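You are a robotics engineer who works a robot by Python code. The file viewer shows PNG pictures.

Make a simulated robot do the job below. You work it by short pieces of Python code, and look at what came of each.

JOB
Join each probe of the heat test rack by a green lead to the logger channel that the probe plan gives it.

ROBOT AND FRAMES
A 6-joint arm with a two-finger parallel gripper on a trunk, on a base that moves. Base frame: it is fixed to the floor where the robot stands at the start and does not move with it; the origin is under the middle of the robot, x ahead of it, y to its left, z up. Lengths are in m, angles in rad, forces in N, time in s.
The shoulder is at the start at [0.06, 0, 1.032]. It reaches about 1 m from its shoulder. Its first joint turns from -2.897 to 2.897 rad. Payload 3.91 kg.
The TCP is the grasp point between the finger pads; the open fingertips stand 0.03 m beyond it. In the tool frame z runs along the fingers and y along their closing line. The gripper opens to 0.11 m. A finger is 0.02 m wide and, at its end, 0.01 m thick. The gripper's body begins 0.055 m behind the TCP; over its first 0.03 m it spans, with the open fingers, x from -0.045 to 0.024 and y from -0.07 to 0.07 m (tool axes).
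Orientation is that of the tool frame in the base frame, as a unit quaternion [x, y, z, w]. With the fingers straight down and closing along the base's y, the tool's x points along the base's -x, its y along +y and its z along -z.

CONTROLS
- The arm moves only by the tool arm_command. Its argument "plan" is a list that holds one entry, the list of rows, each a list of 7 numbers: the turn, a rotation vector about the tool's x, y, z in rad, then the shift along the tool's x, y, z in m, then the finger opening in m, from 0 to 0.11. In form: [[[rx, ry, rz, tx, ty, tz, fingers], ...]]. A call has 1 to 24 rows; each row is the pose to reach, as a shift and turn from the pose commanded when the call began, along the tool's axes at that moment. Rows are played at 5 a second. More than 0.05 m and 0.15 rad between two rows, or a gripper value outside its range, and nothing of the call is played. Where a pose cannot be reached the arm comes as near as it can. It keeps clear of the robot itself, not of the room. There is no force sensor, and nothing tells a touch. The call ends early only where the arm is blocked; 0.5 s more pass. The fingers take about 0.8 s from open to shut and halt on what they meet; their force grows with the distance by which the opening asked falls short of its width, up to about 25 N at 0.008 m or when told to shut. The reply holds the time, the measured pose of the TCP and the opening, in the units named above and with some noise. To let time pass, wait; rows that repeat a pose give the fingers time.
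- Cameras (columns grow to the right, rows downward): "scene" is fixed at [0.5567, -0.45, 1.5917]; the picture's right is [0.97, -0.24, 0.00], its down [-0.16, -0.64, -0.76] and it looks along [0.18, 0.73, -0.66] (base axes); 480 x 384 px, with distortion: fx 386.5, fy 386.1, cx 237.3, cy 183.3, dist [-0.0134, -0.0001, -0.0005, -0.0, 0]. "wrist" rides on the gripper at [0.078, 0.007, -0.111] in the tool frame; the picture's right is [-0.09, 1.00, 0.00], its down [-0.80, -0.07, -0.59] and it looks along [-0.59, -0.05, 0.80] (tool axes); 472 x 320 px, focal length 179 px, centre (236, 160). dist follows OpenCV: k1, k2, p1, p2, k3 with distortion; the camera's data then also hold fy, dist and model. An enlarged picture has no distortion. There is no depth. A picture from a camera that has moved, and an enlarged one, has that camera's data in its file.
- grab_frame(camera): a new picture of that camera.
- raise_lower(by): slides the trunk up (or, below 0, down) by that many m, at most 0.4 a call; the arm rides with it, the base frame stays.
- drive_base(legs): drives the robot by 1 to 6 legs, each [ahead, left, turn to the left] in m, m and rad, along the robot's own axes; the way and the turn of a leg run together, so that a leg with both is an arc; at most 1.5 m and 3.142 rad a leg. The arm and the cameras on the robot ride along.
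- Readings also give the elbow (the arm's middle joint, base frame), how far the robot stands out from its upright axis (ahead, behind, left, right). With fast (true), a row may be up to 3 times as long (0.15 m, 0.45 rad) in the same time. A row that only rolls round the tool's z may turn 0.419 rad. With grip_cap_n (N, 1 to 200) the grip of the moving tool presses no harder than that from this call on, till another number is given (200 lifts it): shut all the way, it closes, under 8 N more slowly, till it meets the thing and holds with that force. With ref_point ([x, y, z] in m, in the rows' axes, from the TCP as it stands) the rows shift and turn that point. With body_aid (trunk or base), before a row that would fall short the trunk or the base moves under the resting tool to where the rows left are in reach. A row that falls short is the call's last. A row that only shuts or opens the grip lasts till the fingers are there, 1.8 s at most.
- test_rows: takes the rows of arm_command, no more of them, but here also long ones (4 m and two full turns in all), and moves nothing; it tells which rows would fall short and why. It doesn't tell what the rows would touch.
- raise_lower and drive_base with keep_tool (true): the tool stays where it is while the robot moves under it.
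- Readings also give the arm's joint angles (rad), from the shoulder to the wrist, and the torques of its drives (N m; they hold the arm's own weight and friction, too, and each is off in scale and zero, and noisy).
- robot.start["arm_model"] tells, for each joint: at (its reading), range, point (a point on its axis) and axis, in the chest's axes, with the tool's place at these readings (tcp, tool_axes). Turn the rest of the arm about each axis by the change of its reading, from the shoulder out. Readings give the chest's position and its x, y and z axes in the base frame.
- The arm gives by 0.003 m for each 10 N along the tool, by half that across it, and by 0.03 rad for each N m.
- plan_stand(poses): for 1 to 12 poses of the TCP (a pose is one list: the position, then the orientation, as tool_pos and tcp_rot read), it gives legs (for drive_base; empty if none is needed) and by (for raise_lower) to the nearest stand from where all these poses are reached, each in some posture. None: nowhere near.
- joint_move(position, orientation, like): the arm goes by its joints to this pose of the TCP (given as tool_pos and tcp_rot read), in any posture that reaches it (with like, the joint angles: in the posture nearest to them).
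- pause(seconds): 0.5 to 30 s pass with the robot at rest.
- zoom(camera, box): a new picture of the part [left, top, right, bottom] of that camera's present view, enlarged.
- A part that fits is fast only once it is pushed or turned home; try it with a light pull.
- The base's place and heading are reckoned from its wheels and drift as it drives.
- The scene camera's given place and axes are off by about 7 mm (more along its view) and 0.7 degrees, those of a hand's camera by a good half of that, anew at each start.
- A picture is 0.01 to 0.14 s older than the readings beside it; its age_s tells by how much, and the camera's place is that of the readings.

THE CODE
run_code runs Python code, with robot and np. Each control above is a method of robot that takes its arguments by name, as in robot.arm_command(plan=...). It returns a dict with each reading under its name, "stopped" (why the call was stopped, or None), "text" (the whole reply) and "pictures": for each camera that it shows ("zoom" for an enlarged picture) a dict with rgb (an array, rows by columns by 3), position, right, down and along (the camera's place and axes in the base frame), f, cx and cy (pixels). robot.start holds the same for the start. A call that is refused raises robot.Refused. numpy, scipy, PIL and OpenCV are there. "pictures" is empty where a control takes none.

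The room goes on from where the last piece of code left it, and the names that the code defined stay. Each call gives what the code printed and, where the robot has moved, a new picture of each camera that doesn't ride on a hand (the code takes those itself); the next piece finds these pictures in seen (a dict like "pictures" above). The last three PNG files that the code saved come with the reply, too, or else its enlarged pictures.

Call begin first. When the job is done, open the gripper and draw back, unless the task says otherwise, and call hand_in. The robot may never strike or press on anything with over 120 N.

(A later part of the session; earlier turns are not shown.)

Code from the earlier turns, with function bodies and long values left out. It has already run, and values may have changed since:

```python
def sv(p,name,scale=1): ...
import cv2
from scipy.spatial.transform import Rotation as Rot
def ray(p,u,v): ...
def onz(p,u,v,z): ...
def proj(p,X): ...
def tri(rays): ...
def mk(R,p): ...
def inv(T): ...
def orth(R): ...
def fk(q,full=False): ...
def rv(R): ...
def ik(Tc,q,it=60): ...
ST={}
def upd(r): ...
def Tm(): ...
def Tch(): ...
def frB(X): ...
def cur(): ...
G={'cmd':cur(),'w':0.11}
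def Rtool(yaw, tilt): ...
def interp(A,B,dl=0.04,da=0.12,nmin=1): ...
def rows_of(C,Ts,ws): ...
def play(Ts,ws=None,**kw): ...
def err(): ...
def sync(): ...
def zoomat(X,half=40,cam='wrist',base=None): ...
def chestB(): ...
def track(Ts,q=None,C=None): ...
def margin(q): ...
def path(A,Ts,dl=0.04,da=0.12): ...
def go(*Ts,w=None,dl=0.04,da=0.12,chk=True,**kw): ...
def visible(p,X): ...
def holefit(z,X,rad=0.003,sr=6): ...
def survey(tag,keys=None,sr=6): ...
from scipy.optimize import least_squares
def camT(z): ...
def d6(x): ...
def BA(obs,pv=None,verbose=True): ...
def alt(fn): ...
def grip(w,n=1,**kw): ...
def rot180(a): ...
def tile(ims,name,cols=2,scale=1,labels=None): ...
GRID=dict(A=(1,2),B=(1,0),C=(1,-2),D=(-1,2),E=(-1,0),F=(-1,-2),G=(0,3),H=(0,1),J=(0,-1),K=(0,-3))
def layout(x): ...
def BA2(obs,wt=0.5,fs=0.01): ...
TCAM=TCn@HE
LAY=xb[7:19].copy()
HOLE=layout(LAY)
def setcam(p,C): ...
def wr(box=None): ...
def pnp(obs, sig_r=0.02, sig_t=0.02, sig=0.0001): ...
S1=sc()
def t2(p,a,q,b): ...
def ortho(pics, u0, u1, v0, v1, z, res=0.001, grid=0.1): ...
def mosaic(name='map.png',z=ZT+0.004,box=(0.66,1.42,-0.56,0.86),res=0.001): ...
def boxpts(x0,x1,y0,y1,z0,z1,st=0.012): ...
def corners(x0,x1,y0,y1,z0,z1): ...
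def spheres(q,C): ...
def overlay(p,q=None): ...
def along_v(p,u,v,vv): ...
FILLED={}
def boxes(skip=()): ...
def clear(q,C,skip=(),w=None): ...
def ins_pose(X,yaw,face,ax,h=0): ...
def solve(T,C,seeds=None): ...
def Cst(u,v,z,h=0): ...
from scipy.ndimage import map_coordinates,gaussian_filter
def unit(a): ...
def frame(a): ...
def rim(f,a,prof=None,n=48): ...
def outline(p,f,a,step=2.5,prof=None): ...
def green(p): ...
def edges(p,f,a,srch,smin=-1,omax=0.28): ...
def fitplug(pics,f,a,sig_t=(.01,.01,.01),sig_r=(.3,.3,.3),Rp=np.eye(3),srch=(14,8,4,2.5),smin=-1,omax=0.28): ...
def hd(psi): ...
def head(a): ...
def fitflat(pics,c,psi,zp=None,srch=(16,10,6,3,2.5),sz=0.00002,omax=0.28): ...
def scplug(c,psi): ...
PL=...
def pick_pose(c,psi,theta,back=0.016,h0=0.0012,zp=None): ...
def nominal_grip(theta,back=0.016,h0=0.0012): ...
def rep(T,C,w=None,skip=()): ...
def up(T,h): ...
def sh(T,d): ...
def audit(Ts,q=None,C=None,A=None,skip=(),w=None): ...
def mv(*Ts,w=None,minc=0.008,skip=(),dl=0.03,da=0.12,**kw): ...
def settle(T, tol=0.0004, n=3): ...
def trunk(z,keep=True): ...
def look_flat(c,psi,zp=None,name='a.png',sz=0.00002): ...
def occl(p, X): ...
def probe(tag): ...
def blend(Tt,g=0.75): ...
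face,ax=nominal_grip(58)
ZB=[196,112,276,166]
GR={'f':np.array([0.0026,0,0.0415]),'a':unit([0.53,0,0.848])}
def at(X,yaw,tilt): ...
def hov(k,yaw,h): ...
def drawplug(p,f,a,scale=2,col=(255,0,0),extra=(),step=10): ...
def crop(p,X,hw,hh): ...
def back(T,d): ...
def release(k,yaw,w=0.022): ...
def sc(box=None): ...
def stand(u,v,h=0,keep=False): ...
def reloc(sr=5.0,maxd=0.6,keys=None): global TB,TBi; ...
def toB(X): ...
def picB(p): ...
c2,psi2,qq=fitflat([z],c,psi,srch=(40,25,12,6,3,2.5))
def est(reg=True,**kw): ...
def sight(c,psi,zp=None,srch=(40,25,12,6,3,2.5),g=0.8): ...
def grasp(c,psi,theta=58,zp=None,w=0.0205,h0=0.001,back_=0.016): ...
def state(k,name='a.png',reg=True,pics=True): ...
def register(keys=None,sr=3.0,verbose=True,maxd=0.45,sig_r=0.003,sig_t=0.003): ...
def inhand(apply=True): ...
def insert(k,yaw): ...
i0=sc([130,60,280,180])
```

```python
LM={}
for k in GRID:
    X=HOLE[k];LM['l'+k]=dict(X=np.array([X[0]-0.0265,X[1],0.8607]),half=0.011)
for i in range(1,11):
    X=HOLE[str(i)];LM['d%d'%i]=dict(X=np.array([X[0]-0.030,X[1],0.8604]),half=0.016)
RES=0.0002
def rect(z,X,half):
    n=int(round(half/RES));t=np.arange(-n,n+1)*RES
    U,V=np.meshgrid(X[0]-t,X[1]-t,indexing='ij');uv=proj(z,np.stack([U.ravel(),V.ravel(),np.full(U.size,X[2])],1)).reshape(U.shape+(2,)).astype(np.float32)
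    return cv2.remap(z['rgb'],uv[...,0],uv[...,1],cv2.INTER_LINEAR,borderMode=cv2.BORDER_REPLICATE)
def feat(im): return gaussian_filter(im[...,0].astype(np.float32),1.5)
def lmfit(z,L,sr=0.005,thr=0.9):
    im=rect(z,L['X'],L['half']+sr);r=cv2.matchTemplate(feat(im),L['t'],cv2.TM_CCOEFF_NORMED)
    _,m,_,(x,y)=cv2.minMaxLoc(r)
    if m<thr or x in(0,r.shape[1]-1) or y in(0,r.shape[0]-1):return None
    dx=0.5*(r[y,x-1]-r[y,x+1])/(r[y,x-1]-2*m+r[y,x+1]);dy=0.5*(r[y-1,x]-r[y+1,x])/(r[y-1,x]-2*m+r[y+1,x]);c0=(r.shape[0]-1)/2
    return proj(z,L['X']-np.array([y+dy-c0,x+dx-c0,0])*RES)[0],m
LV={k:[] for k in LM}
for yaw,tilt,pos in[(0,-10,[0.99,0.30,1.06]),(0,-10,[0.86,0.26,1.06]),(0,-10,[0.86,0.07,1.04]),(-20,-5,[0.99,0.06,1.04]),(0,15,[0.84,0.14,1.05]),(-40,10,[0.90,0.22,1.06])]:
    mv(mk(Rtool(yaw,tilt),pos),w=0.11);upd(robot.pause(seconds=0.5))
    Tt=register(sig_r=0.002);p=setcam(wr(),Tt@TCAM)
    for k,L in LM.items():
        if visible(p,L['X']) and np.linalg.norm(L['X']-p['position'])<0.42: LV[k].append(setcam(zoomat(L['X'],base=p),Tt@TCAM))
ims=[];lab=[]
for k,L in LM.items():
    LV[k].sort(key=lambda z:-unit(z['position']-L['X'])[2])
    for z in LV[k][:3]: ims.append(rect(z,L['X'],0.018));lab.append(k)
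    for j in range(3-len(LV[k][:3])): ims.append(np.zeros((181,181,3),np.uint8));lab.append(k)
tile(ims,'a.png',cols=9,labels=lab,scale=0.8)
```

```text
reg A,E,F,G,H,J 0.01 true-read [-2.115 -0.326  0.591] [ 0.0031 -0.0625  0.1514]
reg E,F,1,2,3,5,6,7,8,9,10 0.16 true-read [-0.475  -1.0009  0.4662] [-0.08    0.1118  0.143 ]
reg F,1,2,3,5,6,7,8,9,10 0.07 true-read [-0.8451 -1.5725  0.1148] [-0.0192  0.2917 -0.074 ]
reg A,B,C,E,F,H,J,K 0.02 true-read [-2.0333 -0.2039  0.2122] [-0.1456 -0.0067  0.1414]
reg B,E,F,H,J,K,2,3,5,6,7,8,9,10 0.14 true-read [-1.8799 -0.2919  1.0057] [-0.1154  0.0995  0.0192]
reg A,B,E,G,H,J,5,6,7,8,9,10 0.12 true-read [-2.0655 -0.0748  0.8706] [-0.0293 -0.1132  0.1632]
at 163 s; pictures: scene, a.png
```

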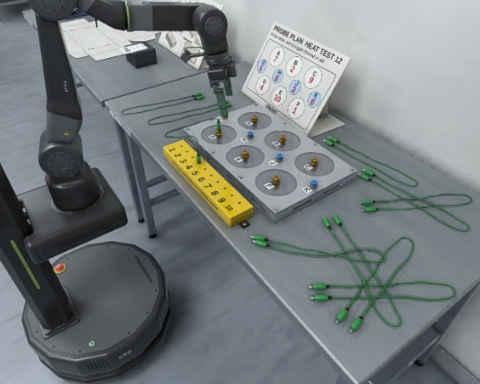

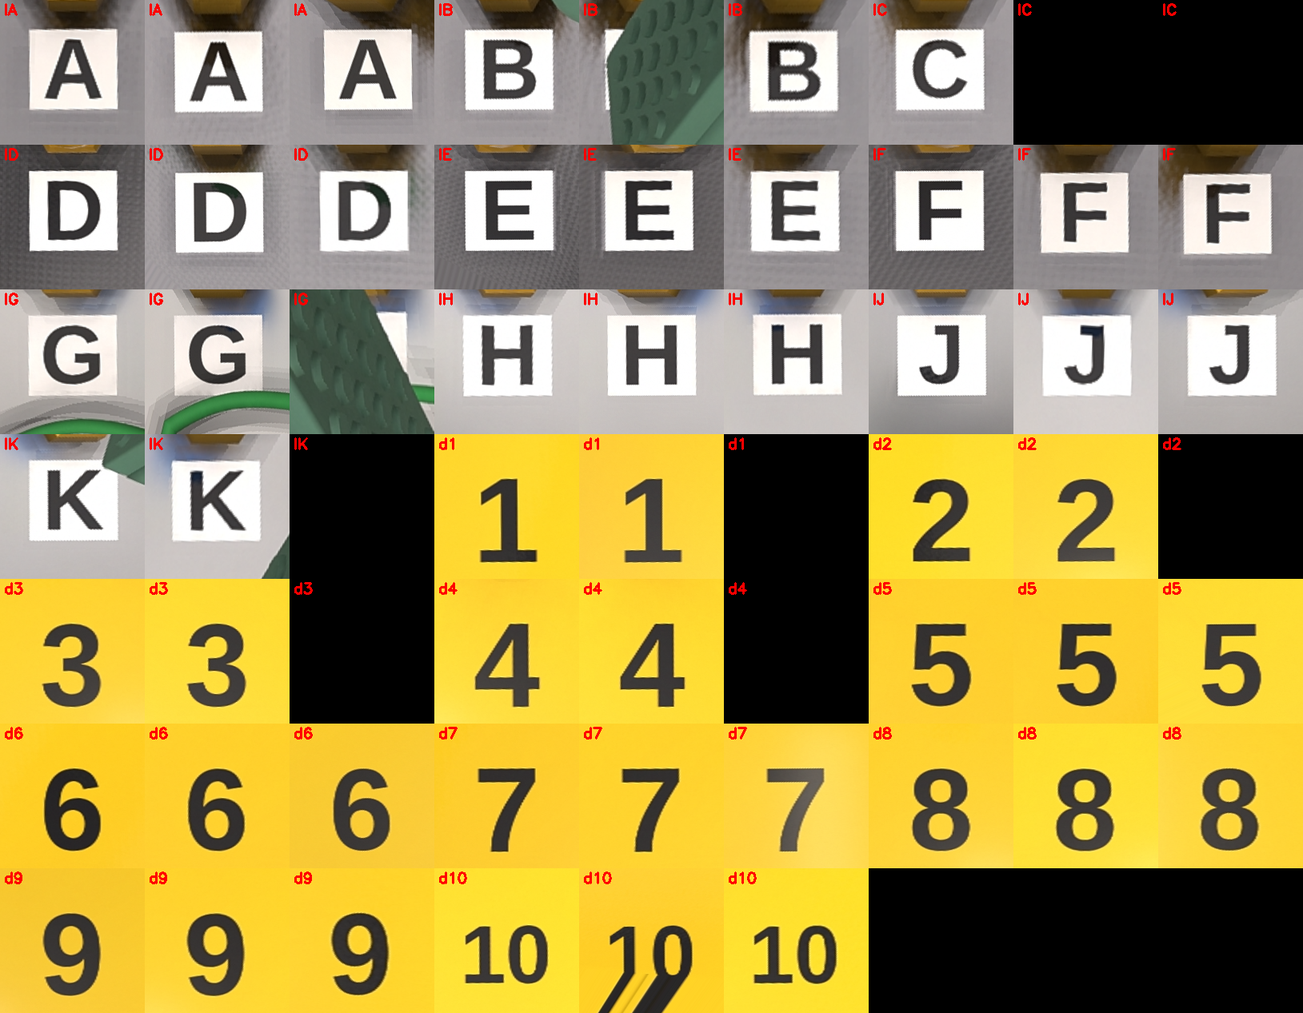

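```python
LAY[7]-=0.00055;HOLE.update(layout(LAY))
for k,L in LM.items():
    if k[0]=='l':L['half']=0.009;L['X'][0]+=0.0008
    else:L['half']=0.013;L['X'][0]-=0.004
LV={k:[] for k in LM}
for yaw,tilt,pos in[(-40,10,[0.90,0.22,1.06]),(0,15,[0.82,0.14,1.05]),(-20,-5,[1.02,0.04,1.04]),(0,-10,[0.86,0.03,1.04]),(0,-10,[0.85,0.24,1.06]),(0,10,[0.80,0.3,1.06]),(0,-10,[0.99,0.32,1.06])]:
    mv(mk(Rtool(yaw,tilt),pos),w=0.11);upd(robot.pause(seconds=0.5))
    Tt=register(sig_r=0.002);p=setcam(wr(),Tt@TCAM)
    for k,L in LM.items():
        if visible(p,L['X']) and np.linalg.norm(L['X']-p['position'])<0.42: LV[k].append(setcam(zoomat(L['X'],base=p),Tt@TCAM))
ims=[]
for k,L in LM.items():
    LV[k].sort(key=lambda z:-unit(z['position']-L['X'])[2])
    def greenfrac(z):
        r=rect(z,L['X'],L['half']).astype(int);return ((r[...,1]-np.maximum(r[...,0],r[...,2]))>12).mean()
    V=[z for z in LV[k] if greenfrac(z)<0.002];L['V']=V
    L['t']=feat(rect(V[0],L['X'],L['half']));ims.append(rect(V[0],L['X'],L['half']))
    R=[]
    for z in V:
        m=lmfit(z,L)
        if m: R.append(ray(z,*m[0]))
    if len(R)>1:
        X,e=tri(R);print(k,len(R),((X-L['X'])*1000).round(2),(np.array(e)*1000).round(2));L['tri']=X
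tile(ims,'a.png',cols=10)
```

```text
reg A,B,E,G,H,J,5,6,7,8,9,10 0.02 true-read [-2.209   0.008   1.2186] [-0.0147 -0.0582  0.1143]
reg E,F,H,J,1,2,3,5,6,7,8,9,10 0.03 true-read [-1.9355 -0.4805  1.9455] [-0.0334  0.0604  0.0332]
reg A,B,C,F,H,J,K 0.01 true-read [-1.766  -0.4855  2.2176] [ 0.0663 -0.036   0.0668]
reg F,1,2,3,5,6,7,8,9,10 0.26 true-read [-1.0525 -0.1719  2.3451] [0.02   0.0561 0.0237]
reg E,F,1,2,3,5,6,7,8,9,10 0.02 true-read [-0.3257 -0.692   1.0947] [-0.1412  0.137   0.1298]
reg G,H,1,2,3,5,6,7,8,9,10 0.02 true-read [-2.8948 -1.1637  0.8628] [ 0.0105  0.0545 -0.0267]
reg A,E,F,G,H,J 0.02 true-read [-2.2152 -1.1725  0.9646] [-0.0646  0.0351  0.1605]
lA 3 [ 0.8  -0.04 -1.77] [0.03 0.02 0.02]
lB 2 [ 0.66  0.55 -1.72] [0.01 0.01]
lD 5 [-0.03 -0.09 -1.7 ] [0.05 0.05 0.02 0.02 0.02]
lE 5 [ 0.67 -0.41 -1.68] [0.02 0.04 0.03 0.04 0.04]
lF 4 [-0.18 -0.32 -1.76] [0.01 0.02 0.01 0.02]
lH 5 [-0.02  0.05  0.25] [0.03 0.02 0.02 0.03 0.03]
lJ 6 [-0.04 -0.01  0.25] [0.02 0.05 0.04 0.03 0.03 0.01]
lK 2 [-0.03  0.12  0.19] [0.03 0.03]
d1 2 [-0.01  0.08 -0.29] [0.01 0.01]
d2 3 [ 0.    0.05 -0.31] [0.02 0.01 0.01]
d3 3 [ 0.02  0.03 -0.36] [0.03 0.02 0.02]
d4 3 [ 0.01 -0.02 -0.31] [0.02 0.03 0.01]
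d5 5 [ 0.   -0.06 -0.32] [0.02 0.01 0.04 0.03 0.01]
d6 5 [ 0.07 -0.   -0.32] [0.01 0.02 0.   0.02 0.02]
d7 5 [ 0.06 -0.06 -0.37] [0.03 0.02 0.01 0.04 0.02]
d8 5 [-0.03  0.05 -0.31] [0.01 0.02 0.04 0.02 0.01]
d9 5 [-0.03  0.   -0.27] [0.01 0.01 0.04 0.03 0.  ]
d10 4 [-0.03 -0.02 -0.27] [0.01 0.02 0.04 0.02]
at 177 s; pictures: scene, a.png
```

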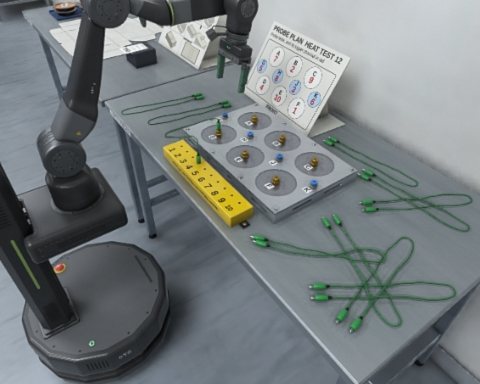

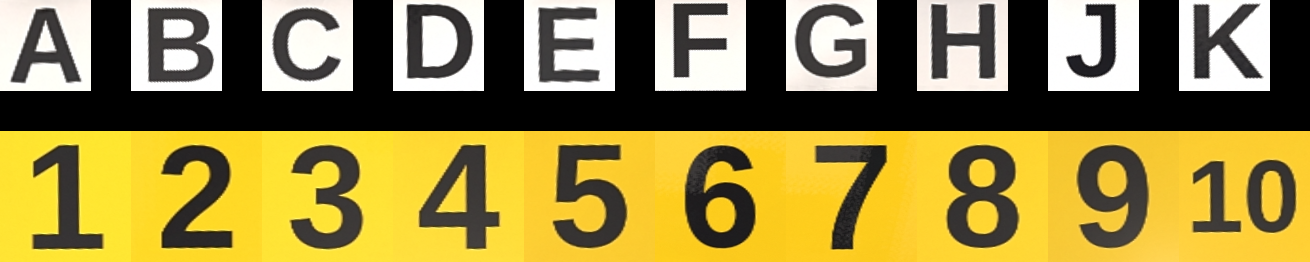

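```python
for k,L in LM.items():
    L['X'][2]=0.8604-0.00031 if k[0]=='d' else(0.8607+0.00023 if k[1] in'GHJK' else 0.8607-0.00172)
    L['t']=feat(rect(L['V'][0],L['X'],L['half']))
def register(keys=None,sr=3.0,verbose=True,maxd=0.45,sig_r=0.003,sig_t=0.003,nmax=12):
    p=wr();obs=[];ks=[];G['ks']=''
    cand=[(k,HOLE[k]) for k in HOLE if k not in FILLED]+[(k,L['X']) for k,L in LM.items()]
    cand=[(np.linalg.norm(X-p['position']),k,X) for k,X in cand if visible(p,X) and unit(p['position']-X)[2]>0.25]
    for d,k,X in sorted(cand,key=lambda t:t[0]):
        if d>maxd or len(obs)>=nmax:break
        z=zoomat(X,base=p)
        if k in LM:
            m=lmfit(z,LM[k],sr=sr*0.003,thr=0.92);uv=m[0] if m else None
        else:
            b=holefit(z,X,sr=sr);uv=b[1] if b else None
        if uv is not None: obs.append((X,z,uv));ks.append(k)
    if not obs:
        if verbose:print('no landmarks')
        return None
    x,r=pnp(obs,sig_r,sig_t,0.00005)
    e=np.linalg.norm(r.reshape(-1,2),axis=1)
    if len(obs)>4 and e.max()>0.25:
        keep=e<0.25
        if keep.sum()>=3:
            obs=[o for o,q in zip(obs,keep) if q];ks=[o for o,q in zip(ks,keep) if q];x,r=pnp(obs,sig_r,sig_t,0.00005)
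    C=camT(obs[0][1])@d6(x);Tt=C@inv(TCAM);c=cur();G['ks']=','.join(ks)+' %.2f'%r.std()
    if verbose: print('reg',G['ks'],'true-read',(Tt[:3,3]-c[:3,3])*1000,np.degrees(rv(Tt[:3,:3]@c[:3,:3].T)))
    return Tt
reloc();register()
for k in('L2a','L2b','L3a','L3b'):
    c,psi,qq,z=scplug(*PL[k]);PL[k]=(c,psi);print(k,c,psi,qq)
for st in[(0.40,0.43,0.92),(0.36,0.35,0.9),(0.33,0.30,0.9),(0.33,0.5,0.9)]:
    C=Cst(*st);print(st)
    for k in('L2b','L3b'):print('  pick',k,rep(pick_pose(*PL[k],58),C))
    for k,yaw in[('G',0),('G',-40),('A',0),('A',-40),('5',0),('7',0)]:
        print('  ',k,yaw,rep(ins_pose(HOLE[k],yaw,face,ax),C))
```

```text
reg G,lD,H,lG,lH,E,A,lA,lE,J,lJ,F 0.01 true-read [-2.1993 -1.1923  0.9879] [-0.0574  0.0431  0.1626]
reg G,lD,H,lG,lH,E,A,lA,lE,J,lJ,F 0.02 true-read [-0.6779 -0.135   0.9632] [-0.0652  0.0212  0.1815]
L2a [1.099  0.5138 0.8276] -9.584520192515429 ([46], 0.46)
L2b [1.1037 0.5418 0.8276] -10.932901973826937 ([44], 0.35)
L3a [1.0432 0.6302 0.8276] -14.925165483387934 ([39], 0.36)
L3b [1.0485 0.6579 0.8276] -15.266531422060032 ([37], 0.3)
(0.4, 0.43, 0.92)
  pick L2b [([-0.22, 0.8, 1.74, -2.36, 0.5, -0.49], (0.0237, 'table', 'hand'))]
  pick L3b [([-0.57, 0.82, 1.74, -1.86, 0.72, -0.67], (0.0237, 'table', 'hand'))]
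   G 0 [([-0.07, 0.47, 1.7, -0.09, 0.42, 0.15], (0.0276, 'plugD', 'hand'))]
   G -40 [([-0.21, 0.54, 1.7, -0.73, 0.68, 1.44], (0.0618, 'plugD', 'hand'))]
   A 0 [([0.09, 0.63, 1.4, 0.09, 0.56, -0.15], (0.0299, 'plugD', 'hand'))]
   A -40 [([-0.05, 0.68, 1.44, -0.6, 0.69, 1.16], (0.0545, 'plugD', 'hand'))]
   5 0 [([0.69, 0.29, 1.88, 0.62, 0.61, -1.14], (0.0562, 'plug4', 'hand'))]
   7 0 [([0.84, 0.4, 1.73, 0.64, 0.72, -1.26], (0.064, 'plug4', 'hand'))]
(0.36, 0.35, 0.9)
  pick L2b [([-0.39, 0.87, 1.55, -1.93, 0.52, -0.82], (0.0237, 'table', 'hand'))]
  pick L3b [([-0.69, 0.91, 1.47, -1.55, 0.76, -0.96], (0.0237, 'table', 'hand'))]
   G 0 [([-0.23, 0.52, 1.58, -0.25, 0.51, 0.42], (0.0276, 'plugD', 'hand'))]
   G -40 [([-0.35, 0.61, 1.5, -0.66, 0.85, 1.45], (0.0618, 'plugD', 'hand'))]
   A 0 [([-0.07, 0.66, 1.3, -0.06, 0.62, 0.1], (0.0299, 'plugD', 'hand'))]
   A -40 [([-0.19, 0.74, 1.27, -0.58, 0.85, 1.21], (0.0545, 'plugD', 'hand'))]
   5 0 [([0.38, 0.2, 1.95, 0.42, 0.5, -0.7], (0.0562, 'plug4', 'hand'))]
   7 0 [([0.59, 0.29, 1.82, 0.53, 0.62, -0.96], (0.064, 'plug4', 'hand'))]
(0.33, 0.3, 0.9)
  pick L2b [([-0.47, 0.95, 1.38, -1.71, 0.56, -1.02], (0.0237, 'table', 'hand'))]
  pick L3b [([-0.73, 1.01, 1.25, -1.41, 0.81, -1.12], (0.0237, 'table', 'hand'))]
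   G 0 [([-0.31, 0.59, 1.47, -0.31, 0.57, 0.53], (0.0276, 'plugD', 'hand'))]
   G -40 [([-0.42, 0.7, 1.35, -0.63, 0.94, 1.46], (0.0618, 'plugD', 'hand'))]
   A 0 [([-0.15, 0.72, 1.21, -0.13, 0.66, 0.23], (0.0299, 'plugD', 'hand'))]
   A -40 [([-0.26, 0.81, 1.12, -0.57, 0.94, 1.24], (0.0545, 'plugD', 'hand'))]
   5 0 [([0.18, 0.22, 1.97, 0.23, 0.42, -0.36], (0.0562, 'plug4', 'hand'))]
   7 0 [([0.41, 0.28, 1.85, 0.43, 0.53, -0.72], (0.064, 'plug4', 'hand'))]
(0.33, 0.5, 0.9)
  pick L2b [([-0.06, 0.84, 1.55, -2.43, 0.32, -0.55], (0.0237, 'table', 'hand'))]
  pick L3b [([-0.37, 0.82, 1.64, -1.95, 0.57, -0.76], (0.0237, 'table', 'hand'))]
   G 0 [([0.08, 0.59, 1.41, 0.07, 0.59, -0.13], (0.0276, 'plugD', 'hand'))]
   G -40 [([-0.06, 0.64, 1.44, -0.58, 0.73, 1.13], (0.0618, 'plugD', 'hand'))]
   A 0 [([0.2, 0.78, 1.06, 0.15, 0.76, -0.28], (0.0299, 'plugD', 'hand'))]
   A -40 [([0.06, 0.81, 1.11, -0.45, 0.81, 0.88], (0.0545, 'plugD', 'hand'))]
   5 0 [([0.7, 0.44, 1.6, 0.54, 0.73, -1.05], (0.0562, 'plug4', 'hand'))]
   7 0 [([0.82, 0.55, 1.44, 0.55, 0.83, -1.13], (0.064, 'plug4', 'hand'))]
at 177 s; pictures: 1280_zoom.png, 1281_zoom.png, 1282_zoom.png
```

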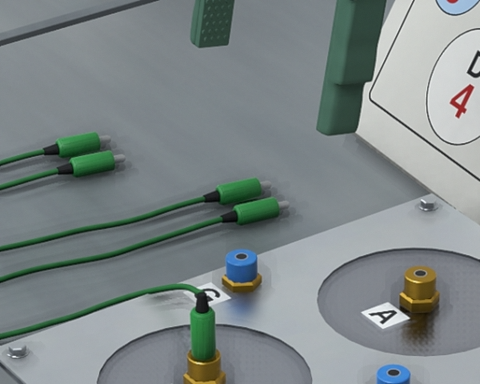

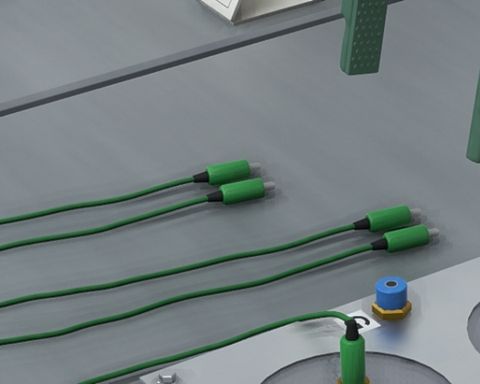

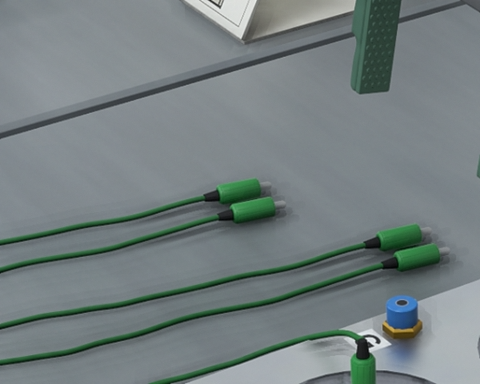

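```python
def route(Tg,via=(),ref=None,turn=(0.0,1.0),C=None,q0=None,A=None,minc=0.01,skip=()):
    # ref point (tool frame) follows the polyline; orientation follows a joint-space blend over the part 'turn' of the way
    C=chestB() if C is None else C;A=G['cmd'] if A is None else A;q0=np.array(ST['joint angles'] if q0 is None else q0,float)
    ref=np.array([0,0,0.03]) if ref is None else ref
    pts=np.array([A[:3,:3]@ref+A[:3,3]]+[np.array(v,float) for v in via]+[Tg[:3,:3]@ref+Tg[:3,3]])
    cum=np.r_[0,np.cumsum(np.linalg.norm(np.diff(pts,axis=0),axis=1))+1e-9*np.arange(1,len(pts))];best=None;why=[]
    Q=solve(Tg,C)
    for qg in list(Q):
        for d in(2*np.pi,-2*np.pi):
            q=qg.copy();q[6]+=d
            if abs(q[6])<2.98:Q.append(q)
    for qg in Q:
        n=int(max(4,np.ceil(cum[-1]/0.03),np.ceil(np.abs(qg-q0)[[4,5,6]].sum()/0.2/(turn[1]-turn[0]))))
        R0=(C@fk(q0))[:3,:3];R1=(C@fk(qg))[:3,:3];e0=rv(A[:3,:3]@R0.T);e1=rv(Tg[:3,:3]@R1.T);Ts=[]
        ss=np.unique(np.r_[np.arange(1,n+1)/n,cum[1:-1]/cum[-1]]);ss=ss[np.r_[np.diff(ss)>0.15/n,True]]
        for s in ss:
            t=np.clip((s-turn[0])/(turn[1]-turn[0]),0,1)
            R=Rot.from_rotvec(e0*(1-t)+e1*t).as_matrix()@(C@fk(q0+(qg-q0)*t))[:3,:3]
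            X=np.array([np.interp(s*cum[-1],cum,pts[:,i]) for i in range(3)]);Ts.append(mk(R,X-R@ref))
        Ts[-1]=Tg
        a=audit(Ts,q0,C,A,skip);why.append({k:a[k] for k in a if k!='Q'})
        if a['ok'] and a['clear'][0]>minc and a['margin']>0.02 and a['j6']>0.15:
            cost=np.abs(qg-q0).sum()
            if best is None or cost<best[0]:best=(cost,Ts,a)
    if best is None: raise RuntimeError('no route %s'%why)
    return best[1],best[2]
def travel(Tg,via=(),w=None,**kw):
    Ts,a=route(Tg,via,**kw);print('route',a['clear'],'j6',a['j6'],'q',a['q'])
    return go(*Ts,w=w,chk=False,da=0.14)
def tip(): return G['cmd'][:3,:3]@[0,0,0.03]+G['cmd'][:3,3]
def restand(u,v,z=None,view=None):
    stand(u,v)
    if z is not None: trunk(z)
    if view is not None: travel(view)
    reloc()
restand(0.36,0.35,0.90)
c,psi=PL['L2b'];Tp=pick_pose(c,psi,58)
travel(up(Tp,0.14),via=[(1.03,0.52,1.05)],w=0.021)
mv(up(Tp,0.035))
c,psi,im=sight(c,psi)
tile([im,wr()],'a.png',scale=1.5)
```

```text
chest [0.3614 0.3506 0.923 ]
reg E,H,lD,lE,lH,5,6,7,G,lG,A,8 0.02 true-read [-0.7514  0.0699  0.338 ] [-0.0676 -0.0095  0.1903]
route (0.1409, 'postG', 'hand') j6 0.55 q [-0.45  0.67  1.45 -1.37  0.55 -1.43]
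plug [1.1052 0.5427 0.8276] -9.8 ([153], 0.34) shift [ 1.5  0.8 -0. ]
at 189 s; pictures: scene, a.png
```

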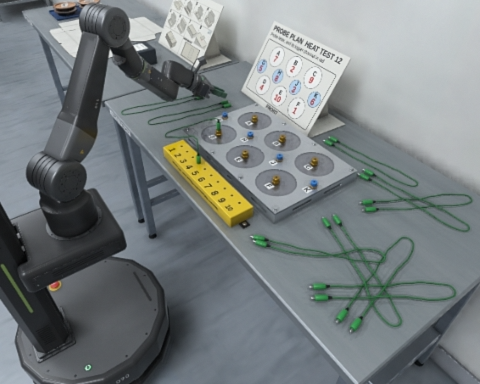

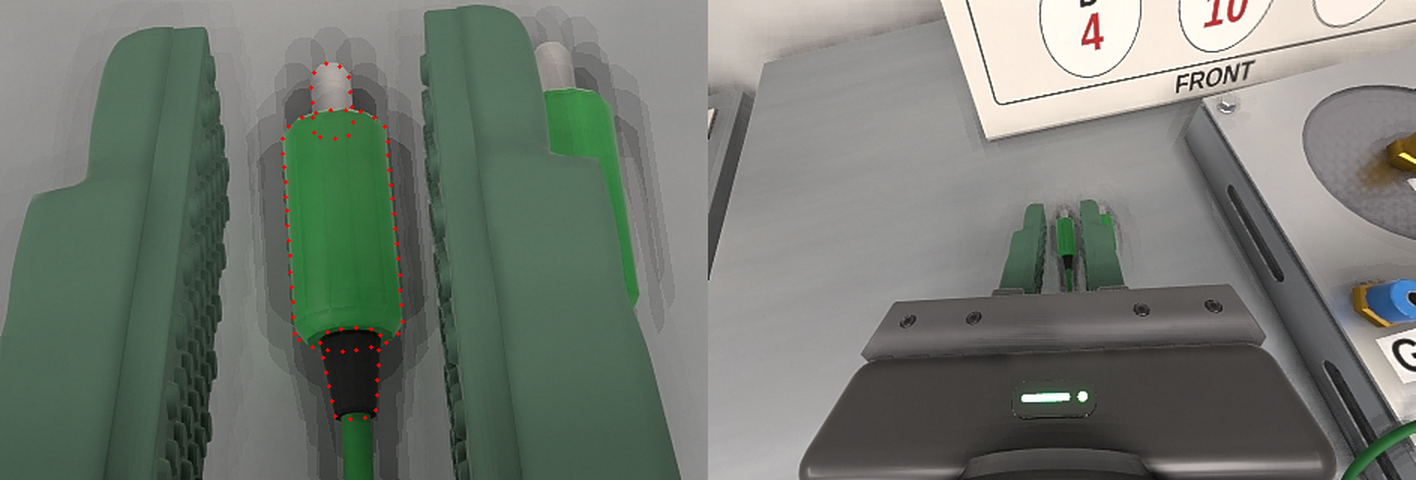

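```python
ims=grasp(c,psi)
mv(up(G['cmd'],0.05),dl=0.012);inhand()
travel(hov('G',0,0.06),via=[(1.08,0.52,0.95),(1.04,0.44,0.96)],ref=GR['f'],turn=(0.15,0.95))
mv(hov('G',0,0.017),dl=0.015)
Tt,i,d=state('G',None)
tile([ims[1],sc([110,60,270,188]),wr()],'b.png',cols=3);tile(i,'a.png',scale=0.8)
```

```text
true-aim [ 0.22 -0.71 -0.27] byz [ 0.0027 -0.0018  0.0391] ([175], 0.41) byscale [ 0.0016 -0.0018  0.041 ] ([177], 0.16) dz -1.87 a [0.5263 0.0027 0.8503]
width 0.0124
GR {'f': array([ 0.0022, -0.0001,  0.04  ]), 'a': array([0.5263, 0.    , 0.8503])}
 inhand rim shift mm 0.49 (28)
route (0.0831, 'rack', 'hand') j6 0.49 q [-0.23  0.44  1.49 -0.19  0.68  0.35]
 face-hole [-0.45 -0.59 17.52] cmd z 17.0 axis [ 0.    -0.006] w 0.0124 tq [-17.49  -5.68] reg G,lH,H,lA,A,lB,B 0.04
at 203 s; pictures: scene, b.png, a.png
```

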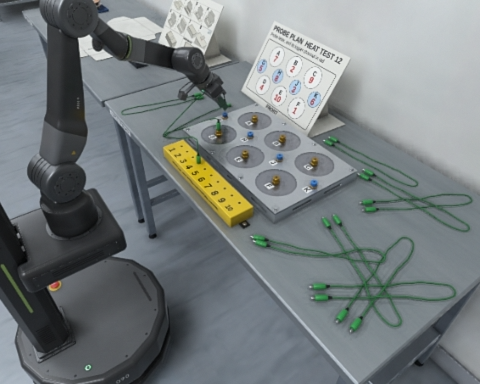

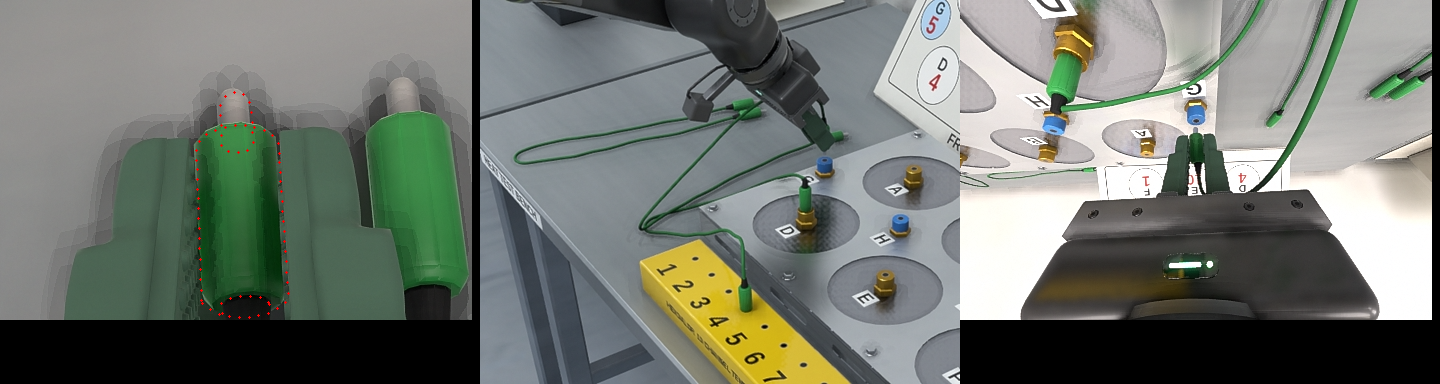

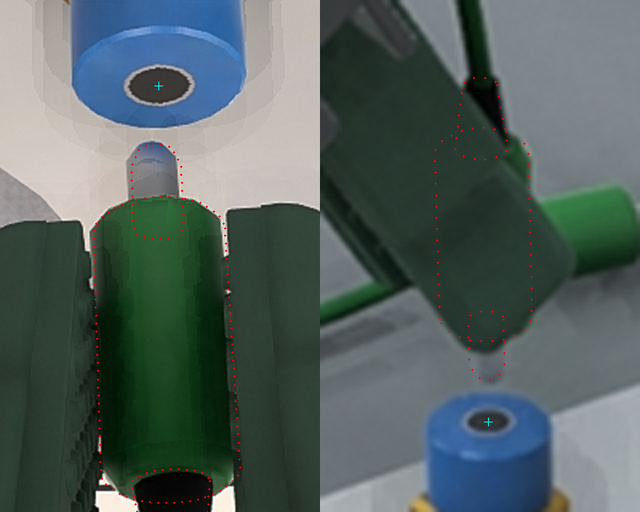

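```python
def inhand(apply=True):
    z=setcam(wr(ZB),TCAM);f=GR['f'].copy();s=np.dot(f-z['position'],z['along'])/z['f'];tot=np.zeros(2)
    for sr in(10,3):
        E=edges(z,f,GR['a'],sr,smin=-0.004)
        if len(E)<10: print(' inhand: no rim');return None
        N=np.array([e[1] for e in E]);r=np.array([np.dot(e[2]-proj(z,e[0])[0],e[1]) for e in E])
        d=least_squares(lambda d:np.r_[N@d-r,0.05*d],[0,0],loss='soft_l1',f_scale=0.5).x
        f=f+s*(d[0]*np.array(z['right'])+d[1]*np.array(z['down']));tot+=d*s
    if apply: GR['f']=f
    print(' inhand shift mm',(tot*1000).round(2),len(E));return float(np.linalg.norm(tot))
d=insert('G',0)
```

```text
inhand shift mm [0.32 0.01] 40
 face-hole [-0.4  -0.29 17.52] cmd z 17.0 axis [ 0.    -0.006] w 0.0124 tq [-17.49  -5.68] reg G,lH,H,lA,A,lB,B 0.04
 face-hole [-0.39 -0.17 13.31] cmd z 13.0 axis [ 0.002 -0.001] w 0.0124 tq [-17.66  -5.7 ] reg G,H,lA,lB 0.01
 face-hole [0.2  0.63 7.29] cmd z 4.5 axis [0.004 0.003] w 0.0123 tq [-15.    -4.71] reg H,lA,lB 0.00
 inhand shift mm [-0.41  0.07] 33
 face-hole [-0.09  0.53  0.05] cmd z -5.5 axis [0.013 0.003] w 0.0123 tq [-9.51 -1.71] reg lD,H,lA,lB 0.01
 face-hole [-0.02  0.5   0.05] cmd z 0.8 axis [0.001 0.004] w 0.0123 tq [-18.29  -7.34] reg lD,H,lA,lB 0.02
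 face-hole [-0.04  0.51  0.04] cmd z -5.0 axis [0.008 0.001] w 0.0123 tq [-11.72  -3.57] reg lD,H,lA,lB 0.02
 inhand shift mm [-0.25  0.14] 33
at 207 s; pictures: scene, a.png
```

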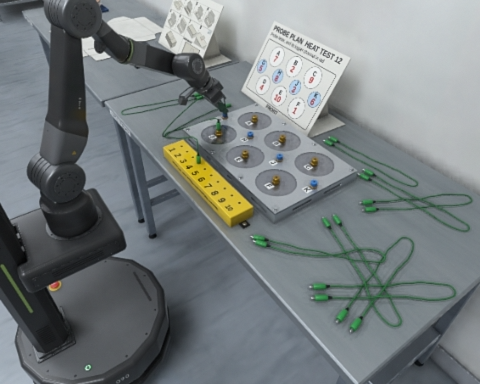

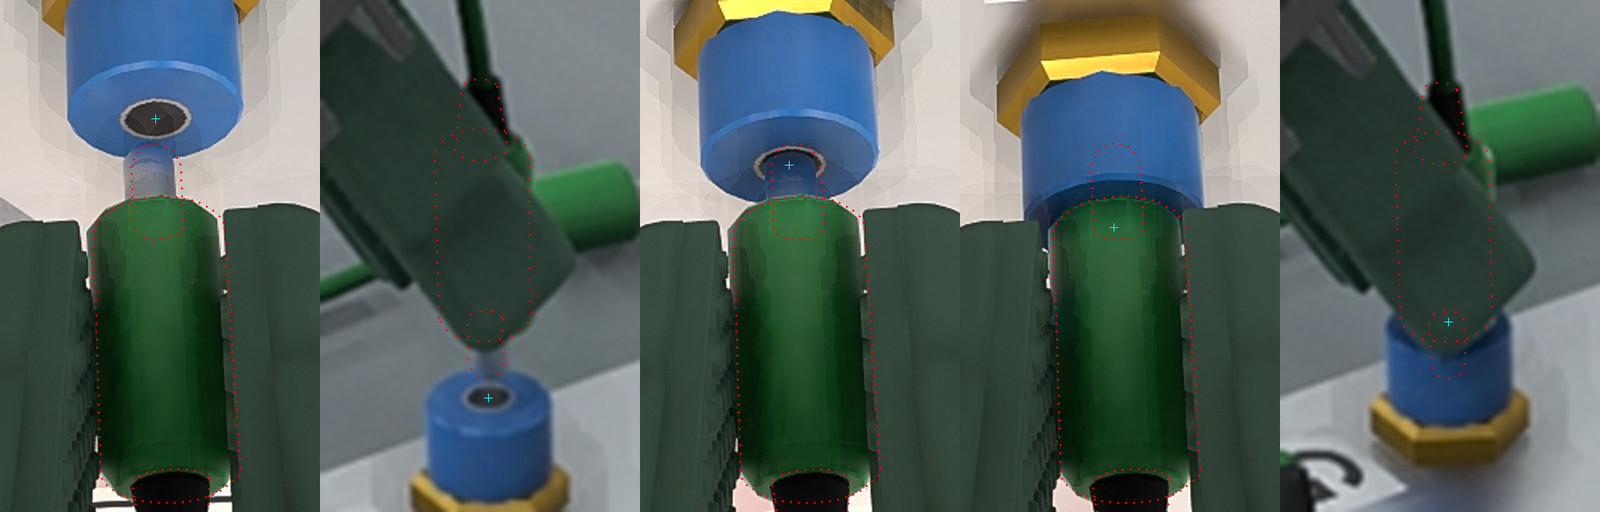

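```python
def inhand(apply=True):
    z=setcam(wr(ZB),TCAM)
    if apply: GR['f'][1]=-0.0003
    E=[e for e in edges(z,GR['f'],GR['a'],10,smin=-0.0008) if e[1][1]<-0.8]
    if len(E)<6: print(' inhand: no rim');return None
    d=np.median([np.dot(e[2]-proj(z,e[0])[0],e[1]) for e in E])
    mm=d*np.dot(GR['f']-z['position'],z['along'])/z['f']
    if apply: GR['f']=GR['f']-mm*np.array(z['down'])*[1,0,1]
    print(' inhand rim shift mm %.2f (%d)'%(mm*1000,len(E)));return mm
release('G',0)
i0=sc([110,60,270,188]);w0=wr()
mv(sh(G['cmd'],[-0.03,0,0.05]),dl=0.02)
i1=sc([110,60,270,188])
mv(sh(G['cmd'],[-0.05,0,0.08]),mk(Rtool(20,0),[0.88,0.50,1.12]))
tile([i0,w0,i1,sc([110,60,270,188])],'a.png',scale=1.5)
sv(wr(),'b.png',2)
```

```text
at 213 s; pictures: scene, a.png, b.png
```

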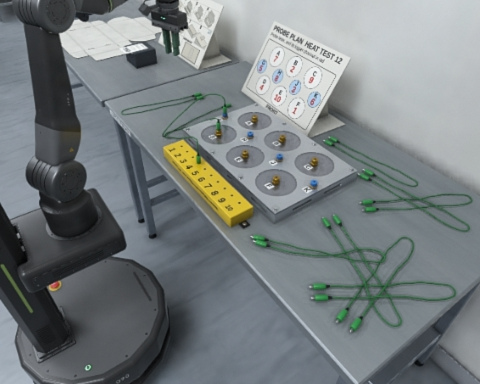

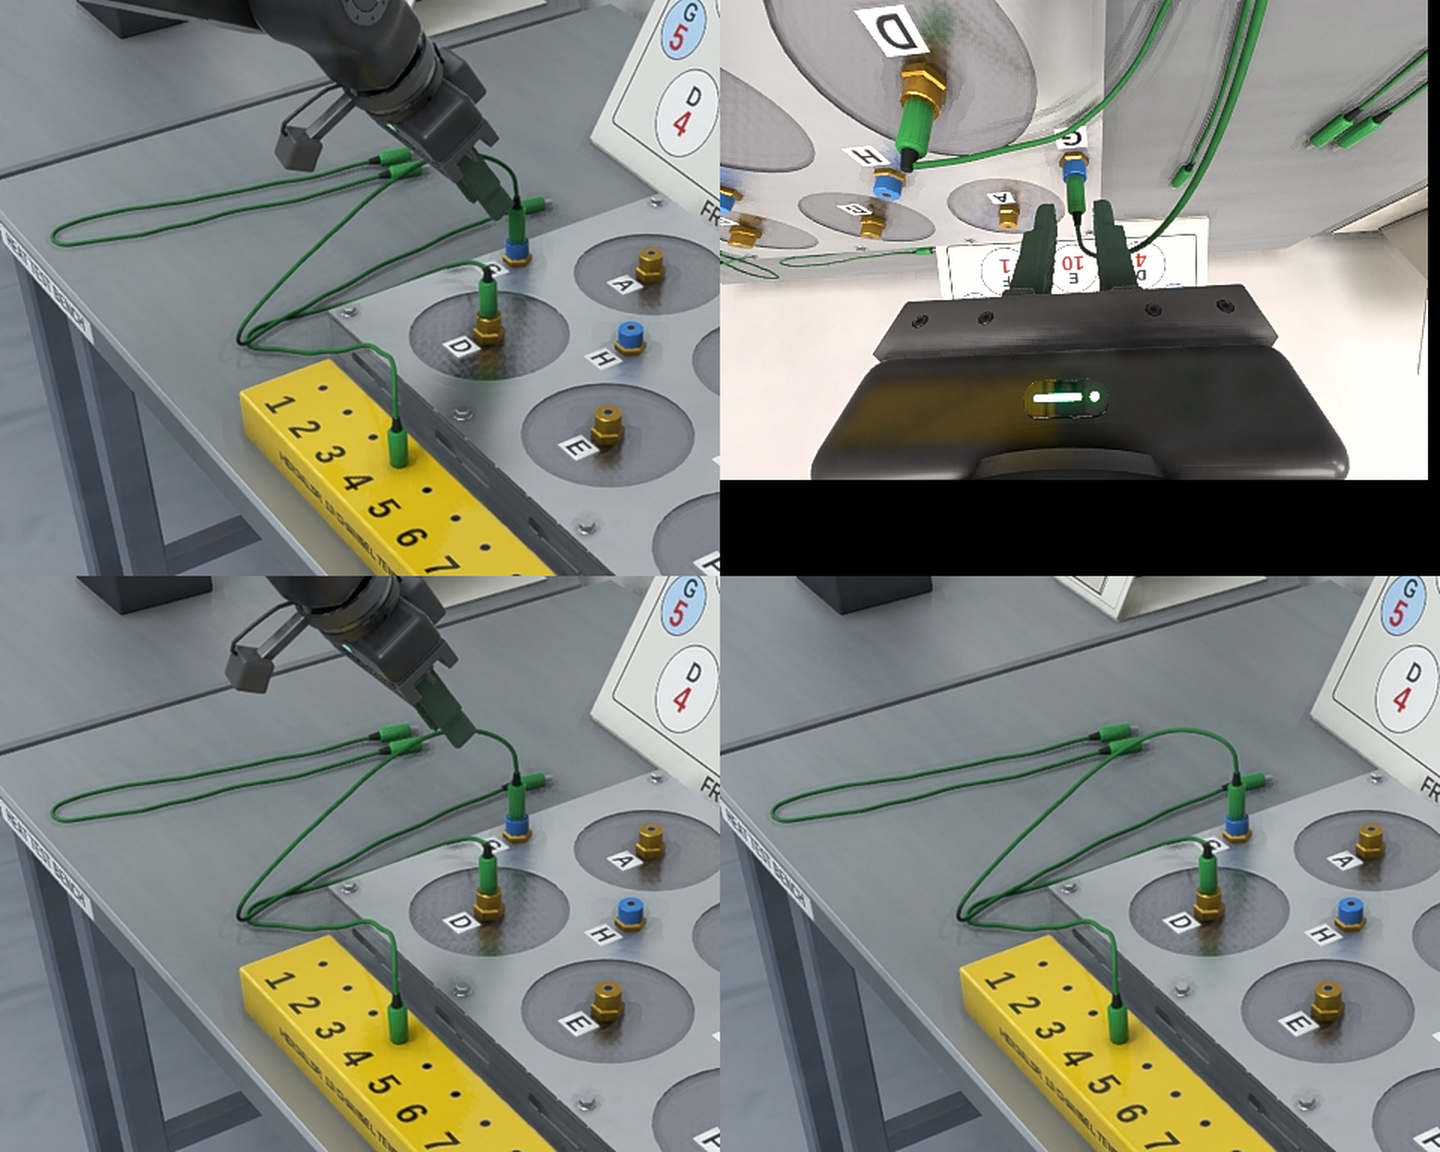

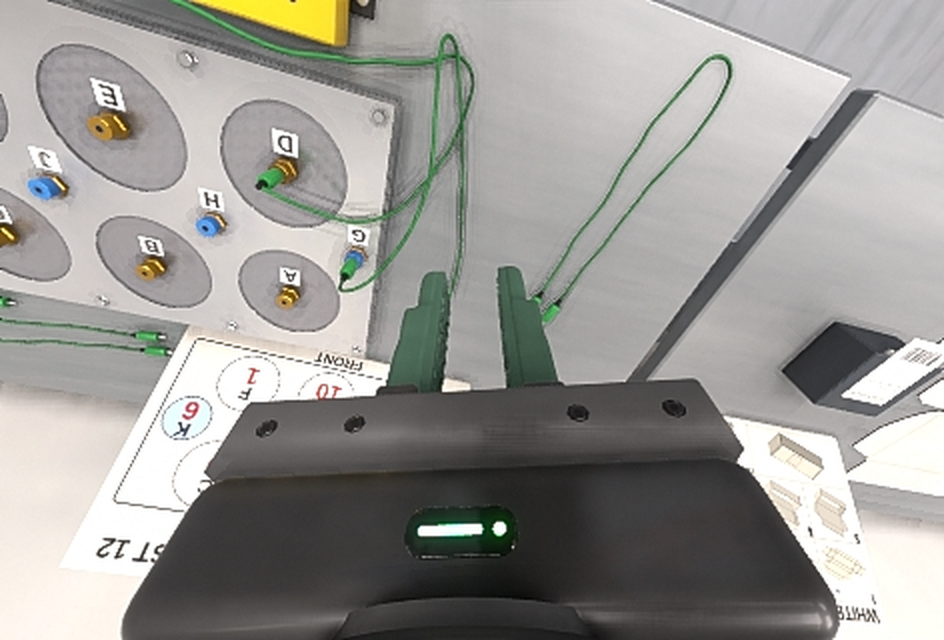

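```python
tile([wr([185,5,265,59]),wr([185,50,265,104])],'b.png',cols=1,scale=2)
c,psi=PL['L2a'];Tp=pick_pose(c,psi,58)
travel(sh(up(Tp,0.12),[0,0.08,0]),via=[(1.05,0.6,1.05)],w=0.021)
mv(sh(up(Tp,0.04),[0,0.06,0]),up(Tp,0.035),dl=0.015)
c,psi,im=sight(c,psi)
tile([im,wr(),sc([110,60,270,188])],'a.png',cols=3)
```

```text
route (0.1437, 'table', 'hand') j6 0.59 q [-0.53  0.72  1.41 -1.39  0.59 -1.37]
plug [1.0991 0.5139 0.8276] -10.0 ([154], 0.25) shift [ 0.1  0.1 -0. ]
at 223 s; pictures: scene, b.png, a.png
```

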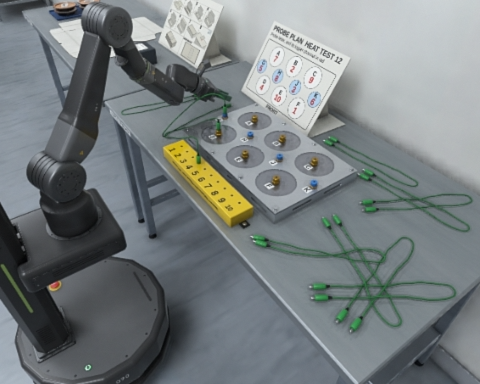

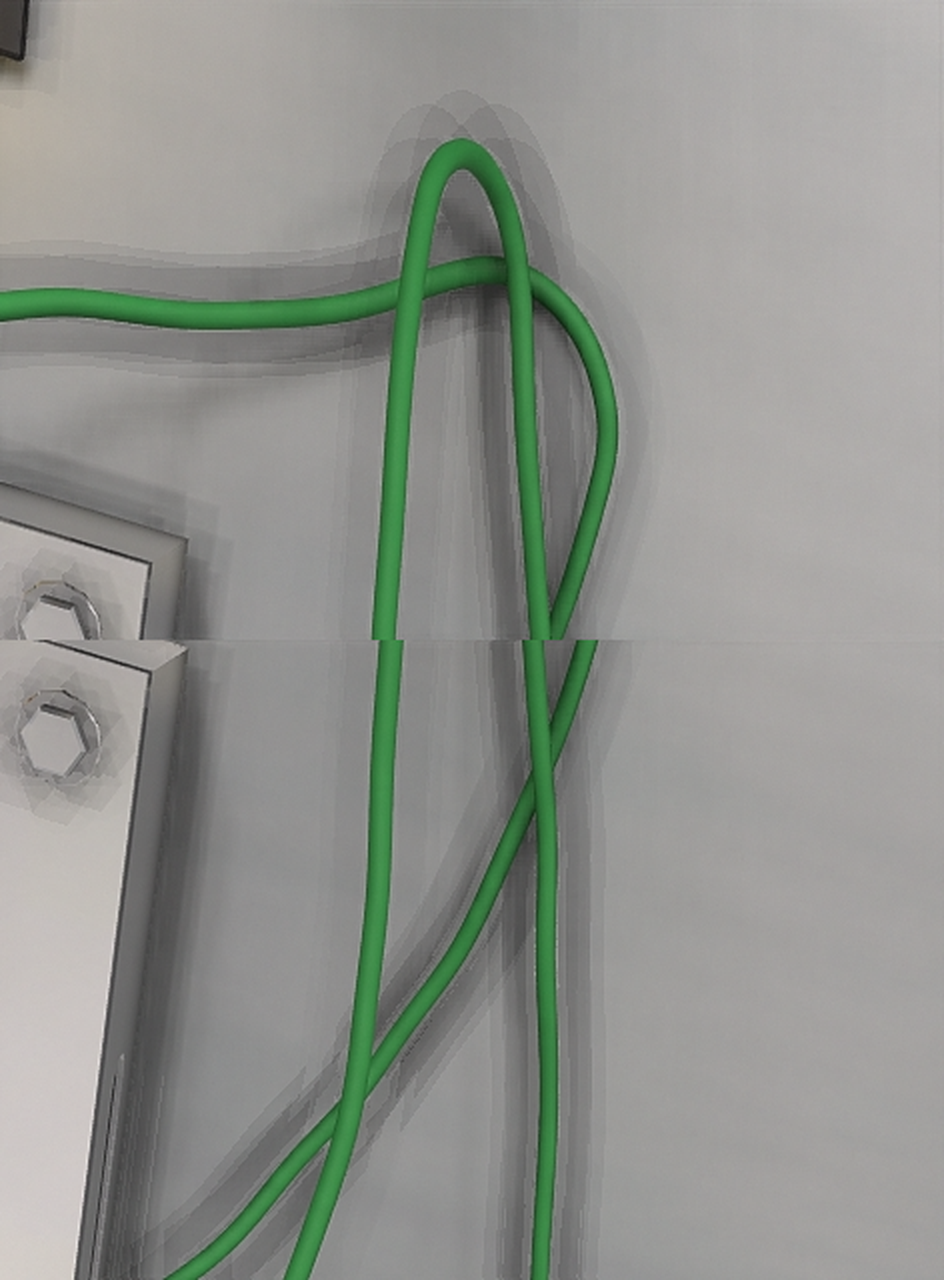

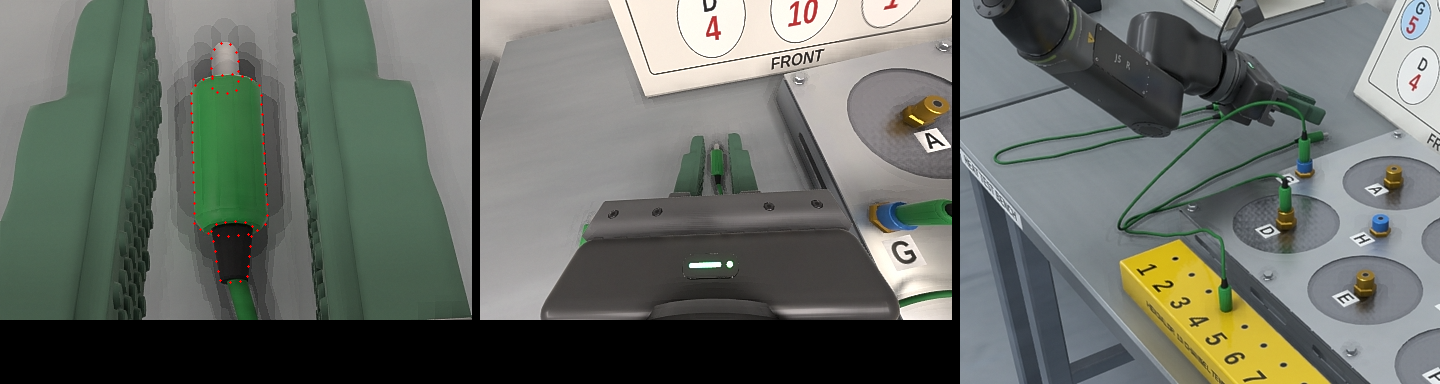

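```python
ims=grasp(c,psi)
mv(up(G['cmd'],0.03),dl=0.012);inhand()
mv(sh(G['cmd'],[0,0.04,0.04]),dl=0.015)
T1=at([0.90,0.30,1.09],10,10)
travel(T1,via=[(1.06,0.56,1.02),(0.97,0.48,1.08)],ref=GR['f'],turn=(0.15,1.0))
i0=sc([110,40,290,184])
travel(hov('5',0,0.06),via=[(0.89,0.17,1.05),(0.84,0.165,0.98)],ref=GR['f'])
mv(hov('5',0,0.017),dl=0.015)
Tt,i,d=state('5',None)
tile([ims[1],i0,sc([110,60,270,188]),wr()],'b.png',cols=2,scale=1.4);tile(i,'a.png',scale=0.8)
```

```text
true-aim [0.27 1.04 0.34] byz [0.0026 0.0018 0.0399] ([166], 0.58) byscale [0.001  0.0016 0.0429] ([174], 0.14) dz -3.01 a [0.5309 0.0027 0.8474]
width 0.013
GR {'f': array([ 0.0019, -0.0001,  0.0412]), 'a': array([0.5309, 0.    , 0.8474])}
 inhand rim shift mm 0.59 (27)
route (0.0995, 'plugG', 'hand') j6 0.52 q [-0.01  0.29  1.12  0.03  1.56 -0.16]
route (0.108, 'plug4', 'hand') j6 0.68 q [ 0.38  0.09  1.87  0.32  0.68 -0.58]
 face-hole [-0.22  3.08 16.64] cmd z 17.0 axis [-0. -0.] w 0.013 tq [-8.41 -5.9 ] reg d5,d4,d6,d3,d7,d2,5,6,3,d8,7,d1 0.02
at 242 s; pictures: scene, b.png, a.png
```

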